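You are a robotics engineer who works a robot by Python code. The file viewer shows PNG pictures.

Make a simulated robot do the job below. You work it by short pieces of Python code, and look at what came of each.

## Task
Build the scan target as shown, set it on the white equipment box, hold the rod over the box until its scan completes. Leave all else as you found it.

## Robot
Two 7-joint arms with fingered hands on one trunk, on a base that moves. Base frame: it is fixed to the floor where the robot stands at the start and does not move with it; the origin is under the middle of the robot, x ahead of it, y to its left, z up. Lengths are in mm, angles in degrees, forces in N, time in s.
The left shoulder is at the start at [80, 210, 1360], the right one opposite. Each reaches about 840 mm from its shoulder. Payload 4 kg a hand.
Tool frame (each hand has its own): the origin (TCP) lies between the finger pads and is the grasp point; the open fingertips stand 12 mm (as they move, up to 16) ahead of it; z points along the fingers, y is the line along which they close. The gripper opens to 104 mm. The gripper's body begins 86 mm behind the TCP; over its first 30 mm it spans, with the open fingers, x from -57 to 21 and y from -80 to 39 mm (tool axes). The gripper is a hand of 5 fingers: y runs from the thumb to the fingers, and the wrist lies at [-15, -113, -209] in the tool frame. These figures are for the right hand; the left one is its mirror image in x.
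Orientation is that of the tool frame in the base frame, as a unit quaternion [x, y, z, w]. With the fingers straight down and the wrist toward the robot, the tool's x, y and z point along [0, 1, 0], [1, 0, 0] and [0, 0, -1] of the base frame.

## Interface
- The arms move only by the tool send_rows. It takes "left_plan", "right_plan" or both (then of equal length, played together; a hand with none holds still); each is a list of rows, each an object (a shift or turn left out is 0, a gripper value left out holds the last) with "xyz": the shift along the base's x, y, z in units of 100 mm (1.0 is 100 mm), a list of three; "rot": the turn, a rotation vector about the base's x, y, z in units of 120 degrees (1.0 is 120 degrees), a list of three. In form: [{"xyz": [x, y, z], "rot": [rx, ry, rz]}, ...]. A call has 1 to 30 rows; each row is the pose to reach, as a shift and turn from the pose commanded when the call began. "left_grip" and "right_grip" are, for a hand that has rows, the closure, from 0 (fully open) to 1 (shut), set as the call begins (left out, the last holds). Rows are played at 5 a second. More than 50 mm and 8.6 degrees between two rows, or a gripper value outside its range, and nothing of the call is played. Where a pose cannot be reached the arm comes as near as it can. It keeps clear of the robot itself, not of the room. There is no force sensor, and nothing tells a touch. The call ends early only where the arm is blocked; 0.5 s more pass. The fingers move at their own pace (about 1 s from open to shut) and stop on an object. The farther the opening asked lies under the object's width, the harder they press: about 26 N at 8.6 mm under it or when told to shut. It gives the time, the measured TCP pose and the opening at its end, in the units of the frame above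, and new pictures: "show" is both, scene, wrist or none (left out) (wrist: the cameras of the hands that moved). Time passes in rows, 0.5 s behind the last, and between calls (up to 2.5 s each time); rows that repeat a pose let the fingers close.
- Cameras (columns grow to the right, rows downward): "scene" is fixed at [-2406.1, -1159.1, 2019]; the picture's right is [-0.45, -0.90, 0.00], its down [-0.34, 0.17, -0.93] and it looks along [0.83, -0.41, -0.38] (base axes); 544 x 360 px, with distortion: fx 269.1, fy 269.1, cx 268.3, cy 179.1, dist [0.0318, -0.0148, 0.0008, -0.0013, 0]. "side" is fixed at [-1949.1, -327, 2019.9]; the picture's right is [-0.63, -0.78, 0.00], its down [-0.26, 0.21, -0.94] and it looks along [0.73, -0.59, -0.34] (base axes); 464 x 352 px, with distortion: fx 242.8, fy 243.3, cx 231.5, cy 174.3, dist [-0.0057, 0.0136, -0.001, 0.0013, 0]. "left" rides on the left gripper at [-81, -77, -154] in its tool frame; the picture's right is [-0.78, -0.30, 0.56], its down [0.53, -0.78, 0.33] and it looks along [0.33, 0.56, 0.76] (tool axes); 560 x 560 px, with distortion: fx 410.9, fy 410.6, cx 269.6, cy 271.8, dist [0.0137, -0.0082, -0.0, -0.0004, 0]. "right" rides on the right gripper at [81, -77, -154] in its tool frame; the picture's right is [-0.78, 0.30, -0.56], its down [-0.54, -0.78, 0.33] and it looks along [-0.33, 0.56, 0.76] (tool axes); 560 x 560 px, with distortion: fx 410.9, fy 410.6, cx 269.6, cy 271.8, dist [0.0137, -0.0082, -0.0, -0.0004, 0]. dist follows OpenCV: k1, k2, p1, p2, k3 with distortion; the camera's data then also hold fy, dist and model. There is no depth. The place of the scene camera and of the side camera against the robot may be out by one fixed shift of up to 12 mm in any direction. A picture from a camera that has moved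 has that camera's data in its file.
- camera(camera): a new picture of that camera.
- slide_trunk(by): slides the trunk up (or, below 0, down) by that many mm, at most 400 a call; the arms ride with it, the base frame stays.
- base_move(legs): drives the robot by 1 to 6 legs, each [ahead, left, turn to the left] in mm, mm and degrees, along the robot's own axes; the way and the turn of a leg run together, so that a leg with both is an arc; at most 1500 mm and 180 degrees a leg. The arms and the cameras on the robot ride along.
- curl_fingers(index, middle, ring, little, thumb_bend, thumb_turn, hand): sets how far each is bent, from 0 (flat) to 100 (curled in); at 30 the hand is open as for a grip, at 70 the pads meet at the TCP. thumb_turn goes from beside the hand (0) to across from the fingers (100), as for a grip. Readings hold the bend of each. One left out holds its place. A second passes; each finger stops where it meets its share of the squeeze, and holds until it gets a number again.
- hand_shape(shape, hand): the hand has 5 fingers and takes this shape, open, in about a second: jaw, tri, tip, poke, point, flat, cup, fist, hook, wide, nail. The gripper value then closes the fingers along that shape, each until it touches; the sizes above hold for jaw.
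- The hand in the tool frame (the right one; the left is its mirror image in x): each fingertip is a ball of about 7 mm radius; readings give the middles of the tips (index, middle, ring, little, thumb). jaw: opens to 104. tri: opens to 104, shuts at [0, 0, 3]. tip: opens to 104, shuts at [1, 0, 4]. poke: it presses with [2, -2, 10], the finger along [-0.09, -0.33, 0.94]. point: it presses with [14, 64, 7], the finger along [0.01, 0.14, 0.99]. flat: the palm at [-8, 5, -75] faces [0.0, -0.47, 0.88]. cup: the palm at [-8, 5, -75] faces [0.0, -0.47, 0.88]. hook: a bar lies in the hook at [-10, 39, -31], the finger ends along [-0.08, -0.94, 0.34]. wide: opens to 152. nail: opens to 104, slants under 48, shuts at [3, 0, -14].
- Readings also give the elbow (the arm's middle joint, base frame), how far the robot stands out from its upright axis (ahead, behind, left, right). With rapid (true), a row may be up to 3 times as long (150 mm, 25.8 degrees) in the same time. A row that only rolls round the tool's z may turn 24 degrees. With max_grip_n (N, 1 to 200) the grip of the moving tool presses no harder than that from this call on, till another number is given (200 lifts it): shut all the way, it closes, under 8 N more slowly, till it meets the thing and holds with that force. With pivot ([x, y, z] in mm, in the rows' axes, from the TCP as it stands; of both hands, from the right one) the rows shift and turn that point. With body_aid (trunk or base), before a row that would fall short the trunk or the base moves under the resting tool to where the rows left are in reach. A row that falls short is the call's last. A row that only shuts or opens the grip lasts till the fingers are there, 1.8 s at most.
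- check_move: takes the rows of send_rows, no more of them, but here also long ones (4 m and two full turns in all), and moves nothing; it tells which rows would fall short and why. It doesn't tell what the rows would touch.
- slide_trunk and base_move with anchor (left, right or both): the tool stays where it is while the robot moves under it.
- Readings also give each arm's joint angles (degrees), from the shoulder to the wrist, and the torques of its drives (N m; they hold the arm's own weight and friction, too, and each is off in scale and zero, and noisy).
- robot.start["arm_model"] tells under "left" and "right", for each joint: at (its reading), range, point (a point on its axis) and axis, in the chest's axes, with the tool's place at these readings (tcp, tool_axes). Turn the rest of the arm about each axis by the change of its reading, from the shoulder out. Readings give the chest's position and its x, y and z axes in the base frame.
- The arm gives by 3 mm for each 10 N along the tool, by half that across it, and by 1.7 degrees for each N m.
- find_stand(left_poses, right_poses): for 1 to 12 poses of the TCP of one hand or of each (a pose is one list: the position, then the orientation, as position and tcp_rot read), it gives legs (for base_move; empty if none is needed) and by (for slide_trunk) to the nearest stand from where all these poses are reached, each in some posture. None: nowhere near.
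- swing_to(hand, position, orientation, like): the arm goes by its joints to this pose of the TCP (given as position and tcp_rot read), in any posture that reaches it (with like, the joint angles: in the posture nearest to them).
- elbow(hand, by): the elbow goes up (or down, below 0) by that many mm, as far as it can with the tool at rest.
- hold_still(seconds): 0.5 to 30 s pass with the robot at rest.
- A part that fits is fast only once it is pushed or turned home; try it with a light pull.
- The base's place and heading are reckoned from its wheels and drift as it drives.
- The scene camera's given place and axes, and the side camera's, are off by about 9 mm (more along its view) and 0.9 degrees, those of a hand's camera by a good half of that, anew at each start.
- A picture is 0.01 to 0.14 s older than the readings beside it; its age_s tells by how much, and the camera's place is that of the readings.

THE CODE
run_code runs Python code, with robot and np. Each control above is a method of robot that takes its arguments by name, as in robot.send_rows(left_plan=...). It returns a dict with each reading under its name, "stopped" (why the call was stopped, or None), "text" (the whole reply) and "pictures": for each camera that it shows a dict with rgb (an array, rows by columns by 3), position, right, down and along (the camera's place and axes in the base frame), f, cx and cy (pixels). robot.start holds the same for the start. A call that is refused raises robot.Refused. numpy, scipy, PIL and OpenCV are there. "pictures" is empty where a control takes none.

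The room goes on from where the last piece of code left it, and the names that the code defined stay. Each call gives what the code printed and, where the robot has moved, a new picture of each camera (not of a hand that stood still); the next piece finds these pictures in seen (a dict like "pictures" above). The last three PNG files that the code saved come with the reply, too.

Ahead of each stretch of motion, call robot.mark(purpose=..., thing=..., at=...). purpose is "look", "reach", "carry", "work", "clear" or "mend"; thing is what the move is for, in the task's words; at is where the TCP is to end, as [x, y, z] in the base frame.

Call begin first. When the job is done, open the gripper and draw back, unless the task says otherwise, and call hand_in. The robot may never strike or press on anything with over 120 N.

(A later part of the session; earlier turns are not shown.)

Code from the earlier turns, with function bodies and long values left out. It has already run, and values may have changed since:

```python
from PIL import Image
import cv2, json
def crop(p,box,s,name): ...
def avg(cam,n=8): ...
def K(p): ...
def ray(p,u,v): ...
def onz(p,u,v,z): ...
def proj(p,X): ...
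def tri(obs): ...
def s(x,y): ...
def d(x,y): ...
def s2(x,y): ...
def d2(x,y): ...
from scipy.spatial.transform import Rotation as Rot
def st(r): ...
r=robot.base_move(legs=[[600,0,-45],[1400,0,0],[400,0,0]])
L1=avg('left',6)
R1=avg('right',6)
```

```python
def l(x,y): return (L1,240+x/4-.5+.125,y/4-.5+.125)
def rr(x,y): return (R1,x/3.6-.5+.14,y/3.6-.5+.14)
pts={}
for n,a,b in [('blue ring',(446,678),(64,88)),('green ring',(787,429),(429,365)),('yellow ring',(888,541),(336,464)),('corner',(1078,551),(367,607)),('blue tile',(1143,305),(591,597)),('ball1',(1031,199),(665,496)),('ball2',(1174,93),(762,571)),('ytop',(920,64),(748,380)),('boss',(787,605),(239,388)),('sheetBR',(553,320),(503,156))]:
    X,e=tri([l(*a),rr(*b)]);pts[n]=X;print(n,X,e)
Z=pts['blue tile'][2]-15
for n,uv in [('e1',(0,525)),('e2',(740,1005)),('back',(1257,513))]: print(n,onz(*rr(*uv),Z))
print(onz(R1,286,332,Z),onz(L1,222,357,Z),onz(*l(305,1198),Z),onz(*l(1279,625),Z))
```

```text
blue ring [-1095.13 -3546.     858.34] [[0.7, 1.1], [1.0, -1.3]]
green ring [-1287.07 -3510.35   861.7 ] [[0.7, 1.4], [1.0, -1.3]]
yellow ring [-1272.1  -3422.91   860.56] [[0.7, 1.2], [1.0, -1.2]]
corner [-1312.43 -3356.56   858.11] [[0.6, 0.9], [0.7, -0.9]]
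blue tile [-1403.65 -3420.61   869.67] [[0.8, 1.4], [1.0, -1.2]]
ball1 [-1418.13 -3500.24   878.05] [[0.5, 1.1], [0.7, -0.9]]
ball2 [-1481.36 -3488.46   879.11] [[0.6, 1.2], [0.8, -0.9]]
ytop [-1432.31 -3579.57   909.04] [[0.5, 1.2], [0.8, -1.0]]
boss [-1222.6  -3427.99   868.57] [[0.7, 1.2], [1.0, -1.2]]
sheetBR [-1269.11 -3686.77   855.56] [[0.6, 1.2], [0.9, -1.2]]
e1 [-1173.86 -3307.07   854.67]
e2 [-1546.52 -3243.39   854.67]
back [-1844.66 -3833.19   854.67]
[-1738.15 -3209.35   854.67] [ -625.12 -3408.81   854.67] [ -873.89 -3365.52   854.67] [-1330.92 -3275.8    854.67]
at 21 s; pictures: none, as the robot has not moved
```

```python
from scipy.optimize import least_squares
AM=robot.start['arm_model']
def fk(hand,q,full=False):
    m=AM[hand]; Rm=np.eye(3); t=np.zeros(3); P=[]
    for i in range(7):
        p=np.array(m['point'][i]); a=np.array(m['axis'][i]); a=a/np.linalg.norm(a)
        P.append(Rm@p+t)
        Ri=Rot.from_rotvec(a*np.radians(q[i]-m['at'][i])).as_matrix()
        t=Rm@(p-Ri@p)+t; Rm=Rm@Ri
    T=Rm@np.array(m['tcp'])+t; A=Rm@np.array(m['tool_axes']).T
    return (T,A,np.array(P)) if full else (T,A)
def ik(hand,T,A,q0=None,w=0.02):
    m=AM[hand]; rg=np.array(m['range']); mid=rg.mean(1); half=(rg[:,1]-rg[:,0])/2
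    q0=np.clip(np.array(m['at'] if q0 is None else q0,float),rg[:,0]+1,rg[:,1]-1)
    def f(q):
        t,a=fk(hand,q)
        return np.r_[(t-T),Rot.from_matrix(a@A.T).as_rotvec()*300,w*50*((q-mid)/half)**3]
    o=least_squares(f,q0,bounds=(rg[:,0],rg[:,1]),max_nfev=60)
    return o.x,np.linalg.norm(o.fun[:6]),np.min(np.minimum(o.x-rg[:,0],rg[:,1]-o.x))
A0=np.array([[0,1,0],[1,0,0],[0,0,-1.]]).T
def Rz(d): return Rot.from_euler('z',d,degrees=True).as_matrix()
HB=-100.2; O=np.array([-1177,-3484,0.]); RB=Rz(HB)
def toB(X): return (np.array(X)-O)@RB
def frB(b): return O+np.array(b)@RB.T
for n,X in pts.items(): print(n,toB(X))
for n,uv in [('gnomon',(178,848)),('bar1',(200,997)),('bar2',(237,1083))]: print(n,toB(onz(*l(*uv),858)))
for n,uv in [('green tile',(840,903)),('gpost',(968,640)),('red',(527,685))]: print(n,toB(onz(*rr(*uv),862)))
print('robot',toB([-942.7,-2613.7,0]))
for dist in [480,540]:
  for zc in [1360,1260]:
    print('--',dist,zc)
    for hand,a,lft,yaw in [('right',-90,-430,0),('right',140,-430,0),('right',-50,50,0),('right',50,100,0),('right',0,50,90),('right',0,-50,90),('right',-90,-300,90),('left',-90,300,0),('left',-90,0,0),('left',90,0,0),('left',0,160,-90)]:
        q,e,mg=ik(hand,np.array([a+dist,lft+100,865-zc]),Rz(yaw)@A0)
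        print(hand,a,lft,yaw,q.round(),round(e,1),round(mg))
```

```text
blue ring [ 46.53  91.56 858.34]
green ring [  45.42 -103.67  861.7 ]
yellow ring [ -43.28 -104.42  860.56]
corner [-101.44 -155.85  858.11]
blue tile [ -22.26 -234.3   869.67]
ball1 [  58.68 -234.44  878.05]
ball2 [  58.29 -298.76  879.11]
ytop [ 139.27 -234.36  909.04]
boss [-47.05 -54.79 868.57]
sheetBR [215.88 -54.74 855.56]
gnomon [ 64.18 265.36 858.  ]
bar1 [-32.73 287.21 858.  ]
bar2 [-92.91 286.29 858.  ]
green tile [ -88.22 -427.75  862.  ]
gpost [ 134.55 -427.22  862.  ]
red [ -89.8  -234.18  862.  ]
robot [-898.04   76.48    0.  ]
-- 480 1360
right -90 -430 0 [ 40.  -8.  -5.  95.  23. -59. -42.] 0.0 52
right 140 -430 0 [ 30.  36. -27.  47.  24. -44. -15.] 0.0 45
right -50 50 0 [-26.  35. -56.  57.  -8. -71.  81.] 0.0 44
right 50 100 0 [-46.  57. -35.  11.  -7. -48.  75.] 0.0 9
right 0 50 90 [-15.  48. -51.  33.  73. -51. -65.] 0.0 31
right 0 -50 90 [  6.  40. -57.  50.  69. -59. -68.] 0.0 48
right -90 -300 90 [ 63.  20. -62.  76.  54. -89. -95.] 0.0 26
left -90 300 0 [  92.   68. -133.   88.   30.  -17.   44.] 0.0 14
left -90 0 0 [  60.   38. -126.   98.   -7.  -64.   78.] 0.0 21
left 90 0 0 [ 24.  34. -68.  65.   6. -52.  45.] 0.0 63
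left 0 160 -90 [  49.   48.  -75.   48.   87.  -76. -101.] 0.0 39
-- 480 1260
right -90 -430 0 [ 14.  -4.  20. 111.  21. -77. -32.] 0.0 36
right 140 -430 0 [ 38.  40. -37.  64.  26. -60.  -5.] 0.0 55
right -50 50 0 [-18.  45. -68.  73.   5. -87.  81.] 0.0 28
right 50 100 0 [-31.  59. -60.  39.  13. -69.  74.] 0.0 37
right 0 50 90 [ -6.  53. -59.  53.  70. -61. -48.] 0.0 51
right 0 -50 90 [ 13.  48. -65.  66.  71. -67. -53.] 0.0 48
right -90 -300 90 [ 69.  33. -74.  91.  69. -93. -78.] 0.0 22
left -90 300 0 [  94.   83. -128.  103.   44.  -23.   41.] 0.0 13
left -90 0 0 [  58.   41. -115.  115.    2.  -79.   69.] 0.0 32
left 90 0 0 [ 25.  37. -63.  80.  10. -69.  40.] 0.0 46
left 0 160 -90 [ 56.  58. -82.  65.  95. -80. -88.] 0.0 35
-- 540 1360
right -90 -430 0 [ 24.   2.   4.  86.  19. -57. -34.] 0.0 58
right 140 -430 0 [ 21.  51. -28.  20.  35. -34. -19.] 0.0 18
right -50 50 0 [-25.  45. -63.  45.   2. -63.  80.] 0.0 43
right 50 100 0 [-44.  61.  -3.   2. -37. -40.  70.] 27.3 0
right 0 50 90 [-27.  61.  -6.   2.  49. -51. -86.] 8.1 0
right 0 -50 90 [ -6.  51. -47.  26.  76. -59. -82.] 0.0 24
right -90 -300 90 [ 49.  34. -62.  62.  67. -81. -93.] 0.0 34
left -90 300 0 [  88.   55. -115.   79.   48.  -27.   13.] 0.0 19
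left -90 0 0 [  62.   19. -102.   89.   -8.  -58.   48.] 0.0 45
left 90 0 0 [ 10.  41. -54.  47.  10. -45.  39.] 0.0 45
left 0 160 -90 [  30.   53.  -56.   23.   83.  -78. -111.] 0.0 21
-- 540 1260
right -90 -430 0 [ 35.   7.  -8. 102.  17. -75. -26.] 0.0 40
right 140 -430 0 [ 32.  53. -45.  44.  36. -51.  -3.] 0.0 42
right -50 50 0 [-19.  50. -64.  62.   8. -79.  75.] 0.0 36
right 50 100 0 [-41.  66. -33.  13.  -2. -56.  62.] 0.0 11
right 0 50 90 [-16.  60. -45.  30.  71. -63. -63.] 0.0 28
right 0 -50 90 [  5.  56. -60.  47.  78. -66. -64.] 0.0 45
right -90 -300 90 [ 55.  43. -69.  77.  76. -87. -79.] 0.0 28
left -90 300 0 [ 88.  24. -65.  94.  35. -69. -20.] 0.0 19
left -90 0 0 [ 52.  31. -95. 105.   3. -76.  51.] 0.0 39
left 90 0 0 [ 13.  43. -48.  64.  11. -63.  33.] 0.0 52
left 0 160 -90 [ 42.  61. -73.  45.  95. -82. -94.] 0.0 33
at 21 s; pictures: none, as the robot has not moved
```

```python
robot.mark(purpose="reach",thing="scan target parts",at=list(frB([-45,-490,1235])))
r=robot.base_move(legs=[[428,-160,-1]])
st(r)
L2=avg('left',4);R2=avg('right',4)
r=robot.slide_trunk(by=-110); st(r); print(r['stands out'])
L3=avg('left',6);R3=avg('right',4)
crop(L3,(80,80,500,480),3.2,'a.png')
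```

```text
stopped : None
clock : 24.3
left_position : [-1210.9, -3431.4, 1390.1]
left_tcp_rot : [0.996, -0.088, 0.001, -0.002]
left_opening : 103.4
right_position : [-1652.5, -3350.1, 1343.6]
right_tcp_rot : [0.996, -0.089, 0.001, -0.002]
right_opening : 103.6
robot x, y, heading : [-1169.8, -3006.8, -100.6]
chest position : [-1171.8, -3009.2, 1359.1]
trunk travel left (down, up) : [-735.0, 105.0]
stopped : None
clock : 26.2
left_position : [-1210.5, -3431.1, 1281.8]
left_tcp_rot : [0.996, -0.089, 0.002, -0.001]
left_opening : 103.4
right_position : [-1652.6, -3349.9, 1233.2]
right_tcp_rot : [0.996, -0.09, 0.001, -0.001]
right_opening : 103.6
robot x, y, heading : [-1169.8, -3006.8, -100.6]
chest position : [-1172.0, -3009.5, 1250.9]
trunk travel left (down, up) : [-625.0, 215.0]
[502.0, 270.0, 384.0, 551.0]
at 26 s; pictures: scene, right, left, side, a.png
```

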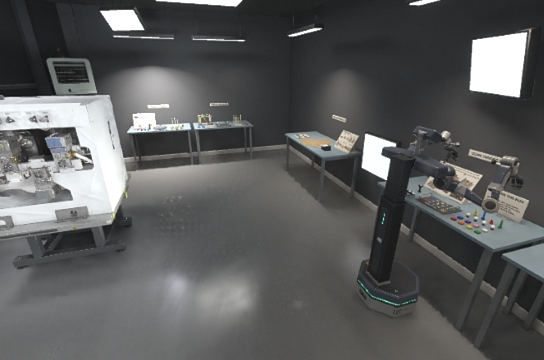

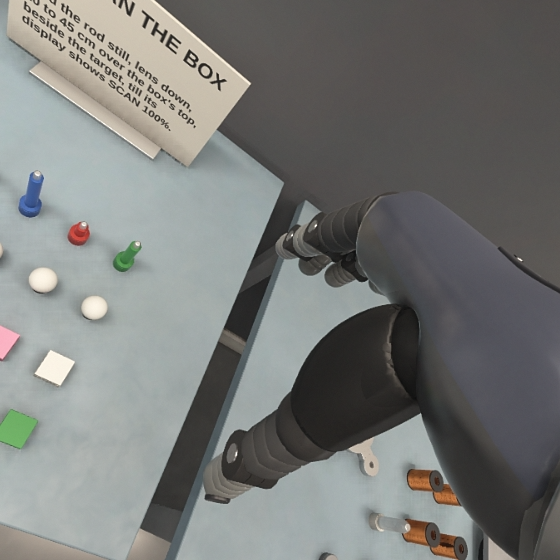

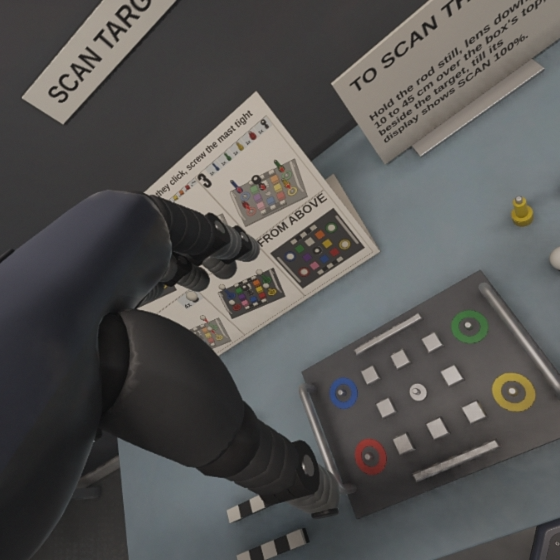

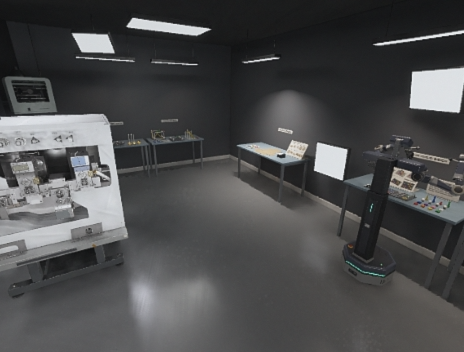

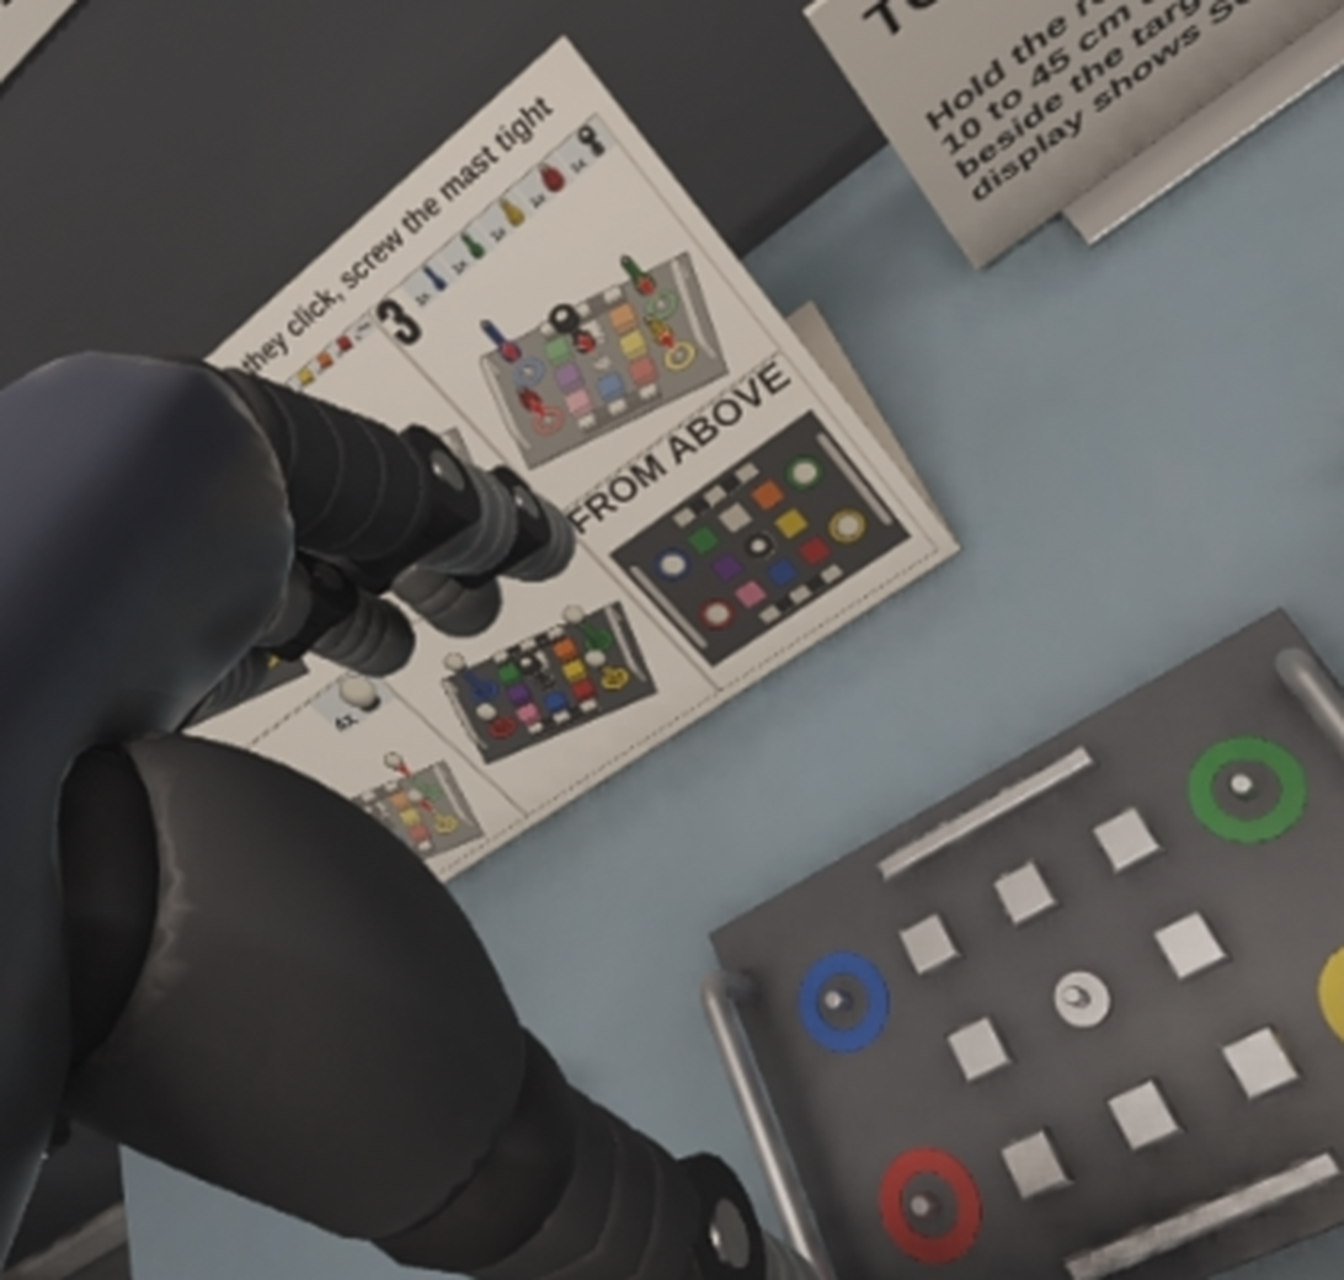

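```python
def Bcam(p):
    q=dict(p); q['position']=toB(p['position'])
    for k in ['right','down','along']: q[k]=np.array(p[k])@RB
    return q
def ortho(p,z,a0,a1,l0,l1,s):
    # p in bench frame; up = ahead, left = left
    aa=np.arange(a1,a0,-1/s); ll=np.arange(l1,l0,-1/s)
    Lg,Ag=np.meshgrid(ll,aa); X=np.c_[Ag.ravel(),Lg.ravel(),np.full(Ag.size,z)]
    uv=projf(p,X).reshape(Ag.shape+(2,)).astype(np.float32)
    return cv2.remap(p['rgb'],uv[...,0],uv[...,1],cv2.INTER_CUBIC)
def projf(p,X):
    X=np.atleast_2d(np.array(X,float)); R=np.array([p['right'],p['down'],p['along']])
    c=(X-p['position'])@R.T; x=c[:,0]/c[:,2]; y=c[:,1]/c[:,2]; k1,k2,p1,p2,k3=p['dist']; r2=x*x+y*y
    g=1+k1*r2+k2*r2*r2
    return np.c_[p['f']*(x*g+2*p1*x*y+p2*(r2+2*x*x))+p['cx'],p['fy']*(y*g+p1*(r2+2*y*y)+2*p2*x*y)+p['cy']]
def grid(im,a0,a1,l0,l1,s,step=50):
    im=im.copy()
    for a in np.arange(np.ceil(a0/step)*step,a1,step):
        y=int((a1-a)*s); cv2.line(im,(0,y),(14,y),(255,255,0),1); cv2.putText(im,str(int(a)),(16,y+4),0,.45,(255,255,0),1)
    for l_ in np.arange(np.ceil(l0/step)*step,l1,step):
        x=int((l1-l_)*s); cv2.line(im,(x,0),(x,14),(255,255,0),1); cv2.putText(im,str(int(l_)),(x-12,28),0,.45,(255,255,0),1)
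    return im
def oview(p,z,a0,a1,l0,l1,s,name,step=50): Image.fromarray(grid(ortho(p,z,a0,a1,l0,l1,s),a0,a1,l0,l1,s,step)).save(name)
oview(Bcam(L3),865,-140,140,-180,380,2.6,'a.png')
# sheet
src=np.float32([[140+50/5,470/5],[0,0],[140+1193/5,400/5],[140+485/5,963/5]])
TLs=onz(L1,140+50/5,470/5,1120)
a_=onz(L1,140+1193/5,400/5,852);b_=onz(L1,140+485/5,963/5,852)
def sheet(p,name):
    u=(a_-b_); X=[]; 
    gx,gy=np.meshgrid(np.linspace(-.02,1.02,1400),np.linspace(1.03,-.02,1000))
    X=b_+gx.ravel()[:,None]*u+gy.ravel()[:,None]*(TLs-b_)
    uv=projf(p,X).reshape(gx.shape+(2,)).astype(np.float32)
    Image.fromarray(cv2.remap(p['rgb'],uv[...,0],uv[...,1],cv2.INTER_CUBIC)).save(name)
sheet(L1,'b.png'); sheet(L2,'c.png')
print(toB(a_),toB(b_),toB(TLs))
```

```text
[221.85 -56.48 852.  ] [217.85 364.5  852.  ] [ 354.37  361.44 1120.  ]
at 26 s; pictures: a.png, b.png, c.png
```

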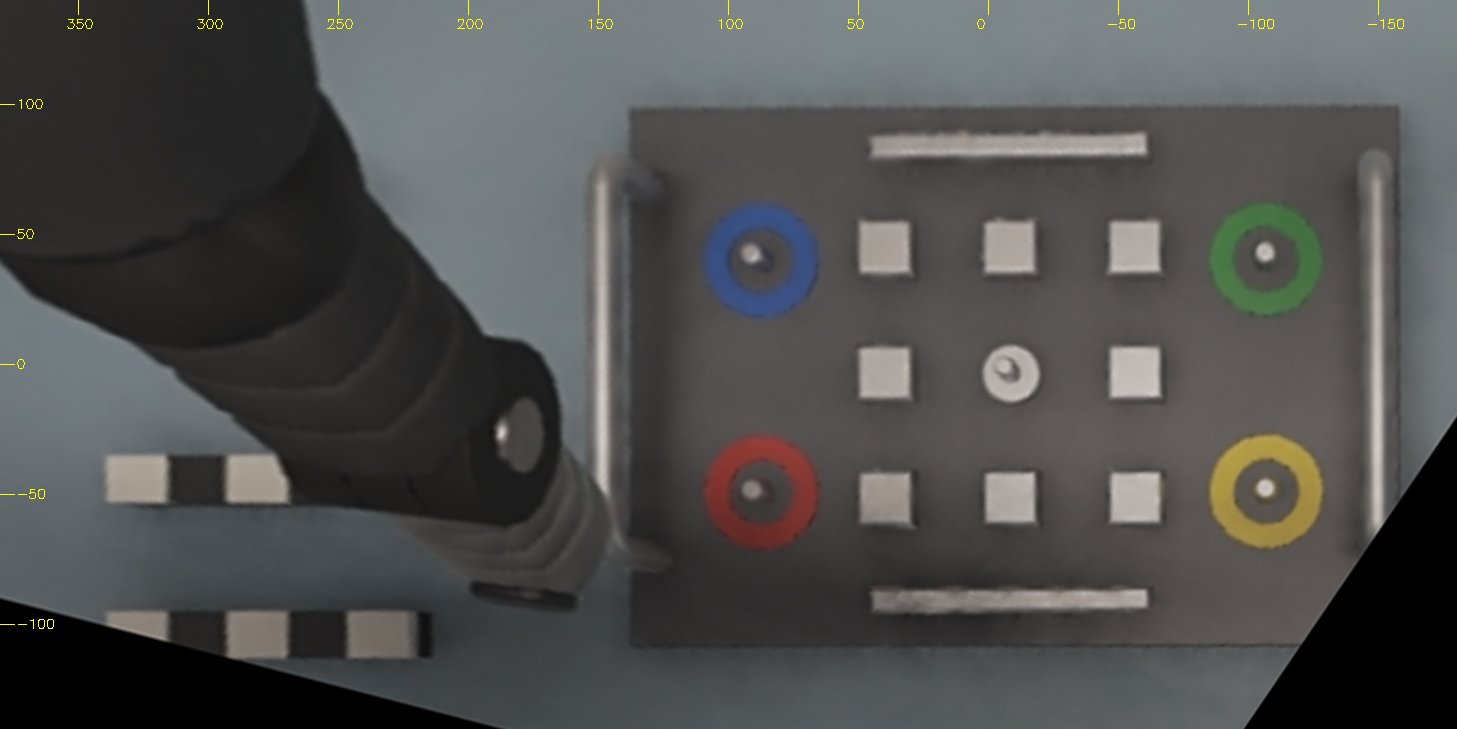

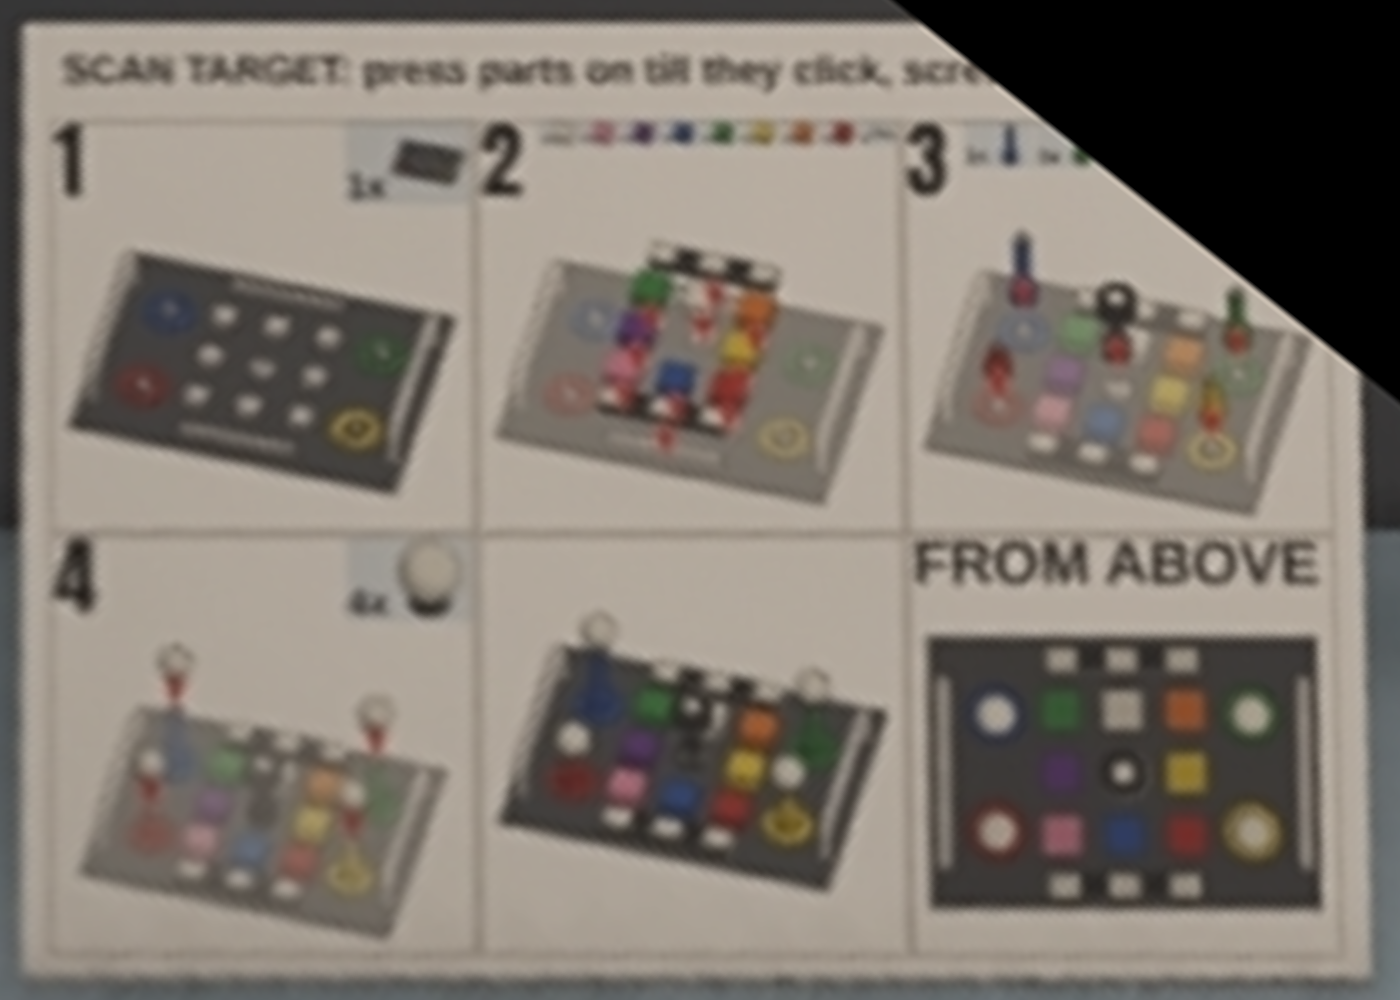

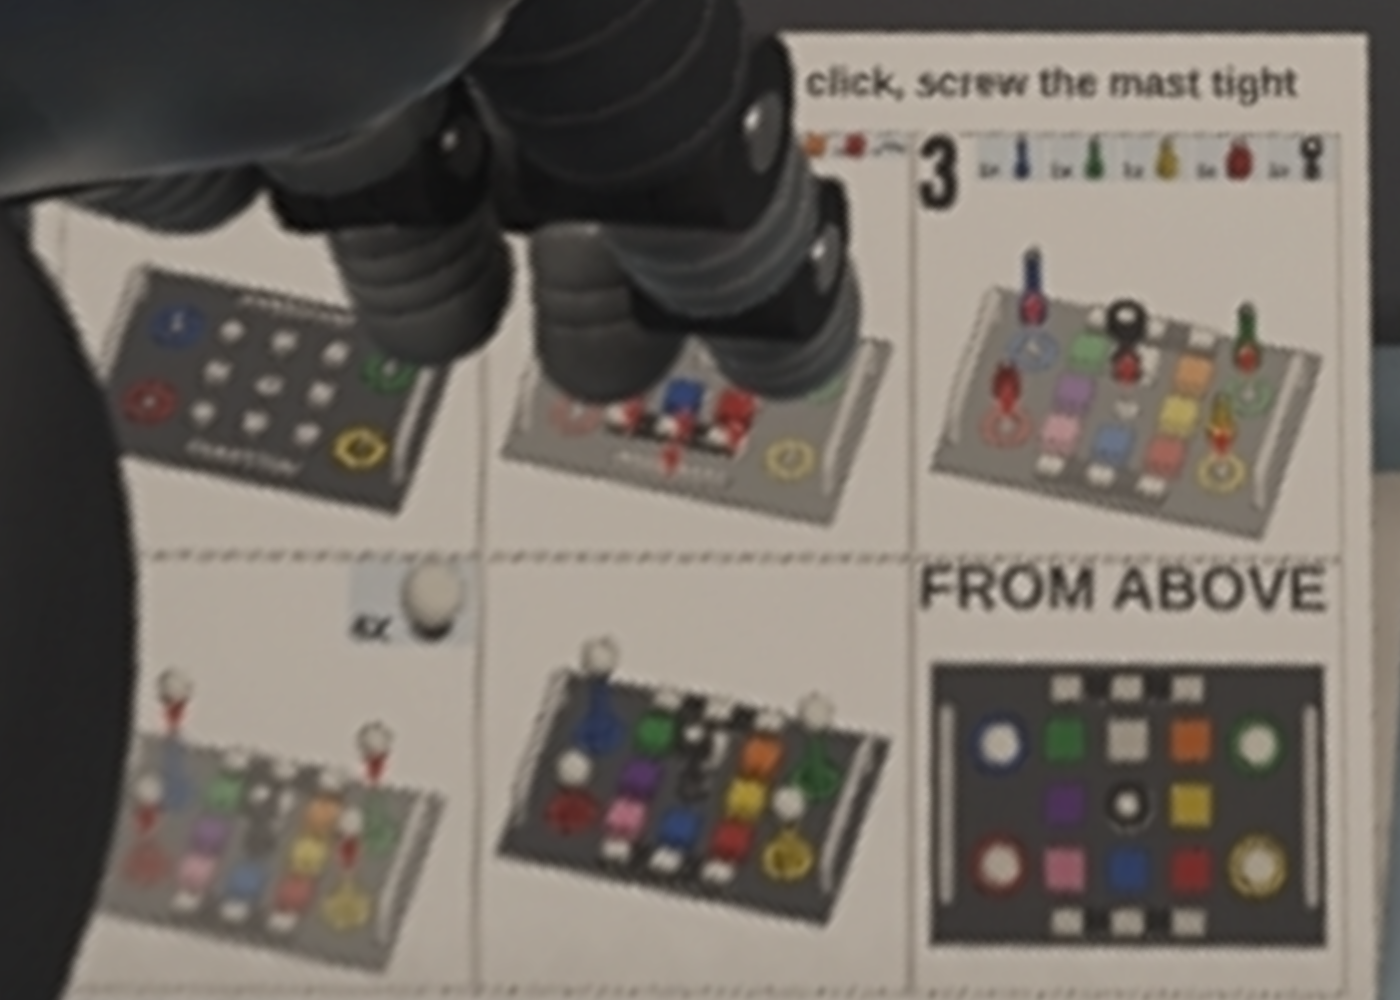

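```python
from scipy.spatial.transform import Slerp
import pickle
RBr=Rot.from_matrix(RB)
def meas(r,h): return toB(r[h+'_position']), RB.T@Rot.from_quat(r[h+'_tcp_rot']).as_matrix()
CMD={h:meas(r,h) for h in ['left','right']}
LAST=r
LOG=[]
def shot(h,n=3,tag=''):
    rs=[robot.camera(camera=h) for i in range(n)]
    ps=[x['pictures'][h] for x in rs]
    p=dict(ps[-1]); p['rgb']=np.mean([q['rgb'].astype(float) for q in ps],0).round().astype(np.uint8)
    p=Bcam(p); p['hand']=h; p['tag']=tag; p['T'],p['A']=meas(LAST,h); p['tips']=np.array(LAST[h+'_fingertips']); p['open']=LAST[h+'_opening']; p['id']=len(LOG)
    LOG.append(p); return p
def yawA(y): return Rz(y)@A0
def path(h,wps,v=40,w=7.5,ease=True,blend=25):
    # wps: list of (pos, A or None); returns poses along a rounded path
    P=[CMD[h][0]]+[np.array(x[0],float) for x in wps]; As=[CMD[h][1]]
    for x in wps: As.append(As[-1] if x[1] is None else x[1])
    vs=[(x[2] if len(x)>2 else v) for x in wps]
    c=[0]
    for i in range(len(wps)):
        ang=np.degrees(Rot.from_matrix(As[i+1]@As[i].T).magnitude())
        c.append(c[-1]+max(np.linalg.norm(P[i+1]-P[i])/vs[i],ang/w,1e-3))
    return np.array(c),np.array(P),Rot.from_matrix(np.array(As))
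def sample(c,P,Rs,n=None,ease=True,sm=.6):
    tot=c[-1]
    if n is None: n=max(1,int(np.ceil(tot+(1 if ease and tot>1.5 else 0)-1e-6)))
    u=np.arange(1,n+1)/n
    if ease and n>=3:
        wv=np.ones(n); wv[0]=wv[-1]=.5; u=np.cumsum(wv)/wv.sum()
    t=np.clip(u*tot,0,tot); sl=Slerp(c,Rs); out=[]
    for k,x in enumerate(t):
        hw=min(sm,x,tot-x)
        xs=np.linspace(x-hw,x+hw,7)
        p=np.array([np.interp(xs,c,P[:,j]).mean() for j in range(3)])
        out.append((p,sl([x]).as_matrix()[0]))
    return out
def rows(h,poses):
    p0,a0=CMD[h]
    return [dict(xyz=[float(x) for x in RB@(p-p0)/100],rot=[float(x) for x in RB@Rot.from_matrix(a@a0.T).as_rotvec(degrees=True)/120]) for p,a in poses]
def send(pl,grips={},fn=None,quiet=False,**kw):
    global LAST
    args={}
    for h,poses in pl.items(): args[h+'_plan']=rows(h,poses)
    for h,g in grips.items():
        if g is not None: args[h+'_grip']=float(g)
    if fn is not None: args['max_grip_n']=fn
    r=robot.send_rows(**args,**kw); LAST=r
    for h,poses in pl.items():
        CMD[h]=poses[-1]
        p,a=meas(r,h)
        if not quiet: print(h,'at',p.round(1),'err',(p-CMD[h][0]).round(1),'rot err',Rot.from_matrix(a@CMD[h][1].T).as_rotvec(degrees=True).round(2),'open',r[h+'_opening'])
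    if r['stopped']:
        print('STOPPED',r['stopped']); raise RuntimeError(r['text'])
    return r
def go(h,wps,grip=None,fn=None,v=40,w=7.5,hold=0,ease=True,**kw):
    poses=sample(*path(h,wps,v,w),ease=ease); poses+= [poses[-1]]*hold
    while len(poses)>30:
        send({h:poses[:30]},{h:grip},fn,**kw); poses=poses[30:]; grip=None
    return send({h:poses},{h:grip},fn,**kw)
def go2(wl,wr,gl=None,gr=None,fn=None,v=40,w=7.5,hold=0,**kw):
    a=path('left',wl,v,w); b=path('right',wr,v,w); n=int(np.ceil(max(a[0][-1],b[0][-1])+1))
    pa=sample(*a,n=n); pb=sample(*b,n=n); pa+=[pa[-1]]*hold; pb+=[pb[-1]]*hold
    return send({'left':pa,'right':pb},{'left':gl,'right':gr},fn,**kw)
def mark(purpose,thing,b): robot.mark(purpose=purpose,thing=thing,at=[float(x) for x in frB(b).round()])
for p,h in [(L3,'left'),(R3,'right')]:
    q=Bcam(p); q.update(hand=h,tag='start',T=CMD[h][0],A=CMD[h][1],tips=np.array(r[h+'_fingertips']),open=103.5,id=len(LOG)); LOG.append(q)
print(CMD)
mark('reach','red tile and scale bars',[-90,-234,1000])
robot.hand_shape(shape='tri',hand='right'); LAST=robot.hand_shape(shape='tri',hand='left')
print(LAST['right_fingertips'],LAST['right_bend'])
r=go2([((-50,130,1130),A0)],[((-80,-300,1100),A0)],gl=.55,gr=.55)
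print(r['right_fingertips'],r['right_bend'],r['left_joint angles'],r['right_joint angles'])
pl=shot('left');pr=shot('right')
```

```text
{'left': (array([ -46.13,  -42.34, 1281.8 ]), array([[ 0.,  1., -0.],
       [ 1., -0.,  0.],
       [ 0., -0., -1.]])), 'right': (array([ -47.76, -491.83, 1233.2 ]), array([[ 0.,  1., -0.],
       [ 1., -0.,  0.],
       [ 0., -0., -1.]]))}
[[8.4, 58.3, 3.0], [-8.4, 59.0, 3.6], [-23.9, -7.0, -54.1], [-36.4, -8.5, -61.6], [0.1, -60.2, 1.9]] [31.0, 30.0, 95.0, 96.0, 30.0, 97.0]
left at [ -51.   132.2 1130. ] err [-1.   2.2  0. ] rot err [0.1  0.12 0.1 ] open 46.7
right at [ -79.9 -299.7 1101.5] err [0.1 0.3 1.5] rot err [ 0.1   0.12 -0.13] open 46.2
[[7.0, 30.1, 4.4], [-9.3, 29.8, 4.2], [-23.9, -7.0, -54.1], [-35.3, -8.2, -62.0], [-0.5, -31.0, 2.4]] [52.0, 53.0, 95.0, 96.0, 53.0, 100.0] [63.9, 89.6, -65.1, 124.8, 71.9, -91.7, 57.0] [66.6, 76.4, -63.8, 132.0, 64.1, -98.5, 53.1]
at 31 s; pictures: scene, right, left, side
```

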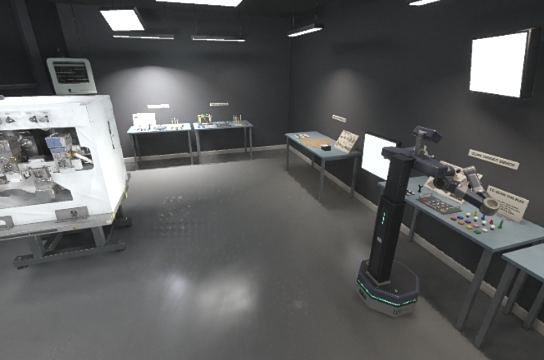

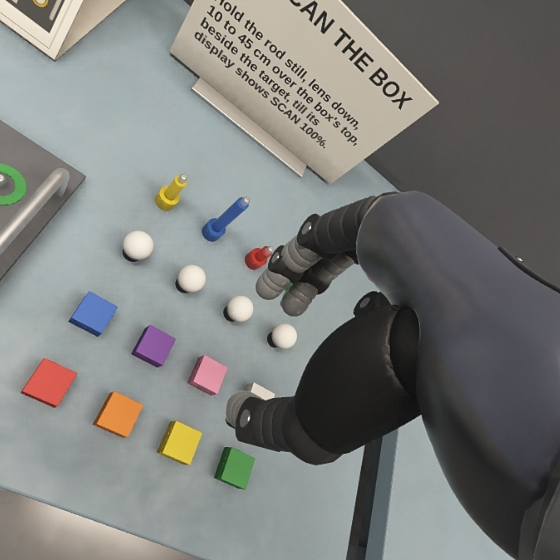

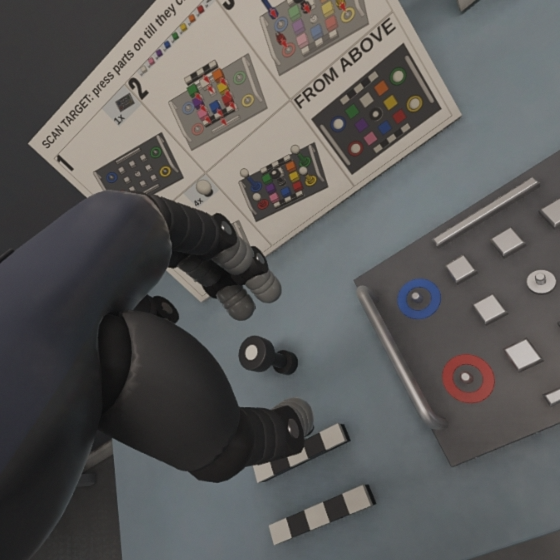

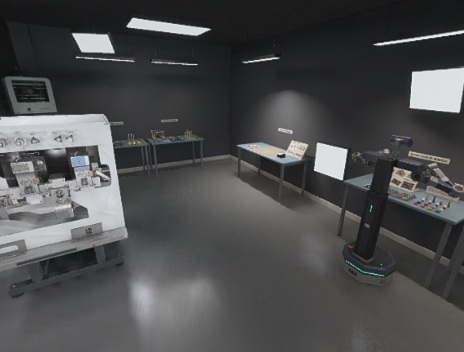

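```python
r=go2([((-50,275,985),A0)],[((-92,-236,960),A0)])
print(r['right_fingertips'],r['left_joint angles'],r['right_joint angles'],toB(r['right_elbow']),toB(r['left_elbow']))
pl=shot('left');pr=shot('right')
Image.fromarray(pr['rgb']).resize((1400,1400),Image.LANCZOS).save('a.png')
Image.fromarray(pl['rgb']).resize((1400,1400),Image.LANCZOS).save('b.png')
oview(LOG[3],865,-130,200,-470,-120,3.5,'c.png')
```

```text
left at [-50.2 275.9 982.8] err [-0.2  0.9 -2.2] rot err [0.1  0.12 0.1 ] open 46.7
right at [ -92.5 -234.7  960.1] err [-0.5  1.3  0.1] rot err [-0.01  0.11 -0.13] open 46.3
[[7.0, 30.1, 4.4], [-9.3, 29.8, 4.2], [-23.9, -7.0, -54.1], [-35.3, -8.2, -62.0], [-0.5, -31.0, 2.4]] [95.2, 68.0, -90.1, 116.3, 57.2, -64.8, 21.3] [64.0, 58.8, -103.7, 132.7, 23.9, -87.2, 66.4] [-295.46 -531.42 1099.4 ] [-436.27  408.7  1136.8 ]
at 33 s; pictures: scene, right, left, side, a.png, b.png, c.png
```

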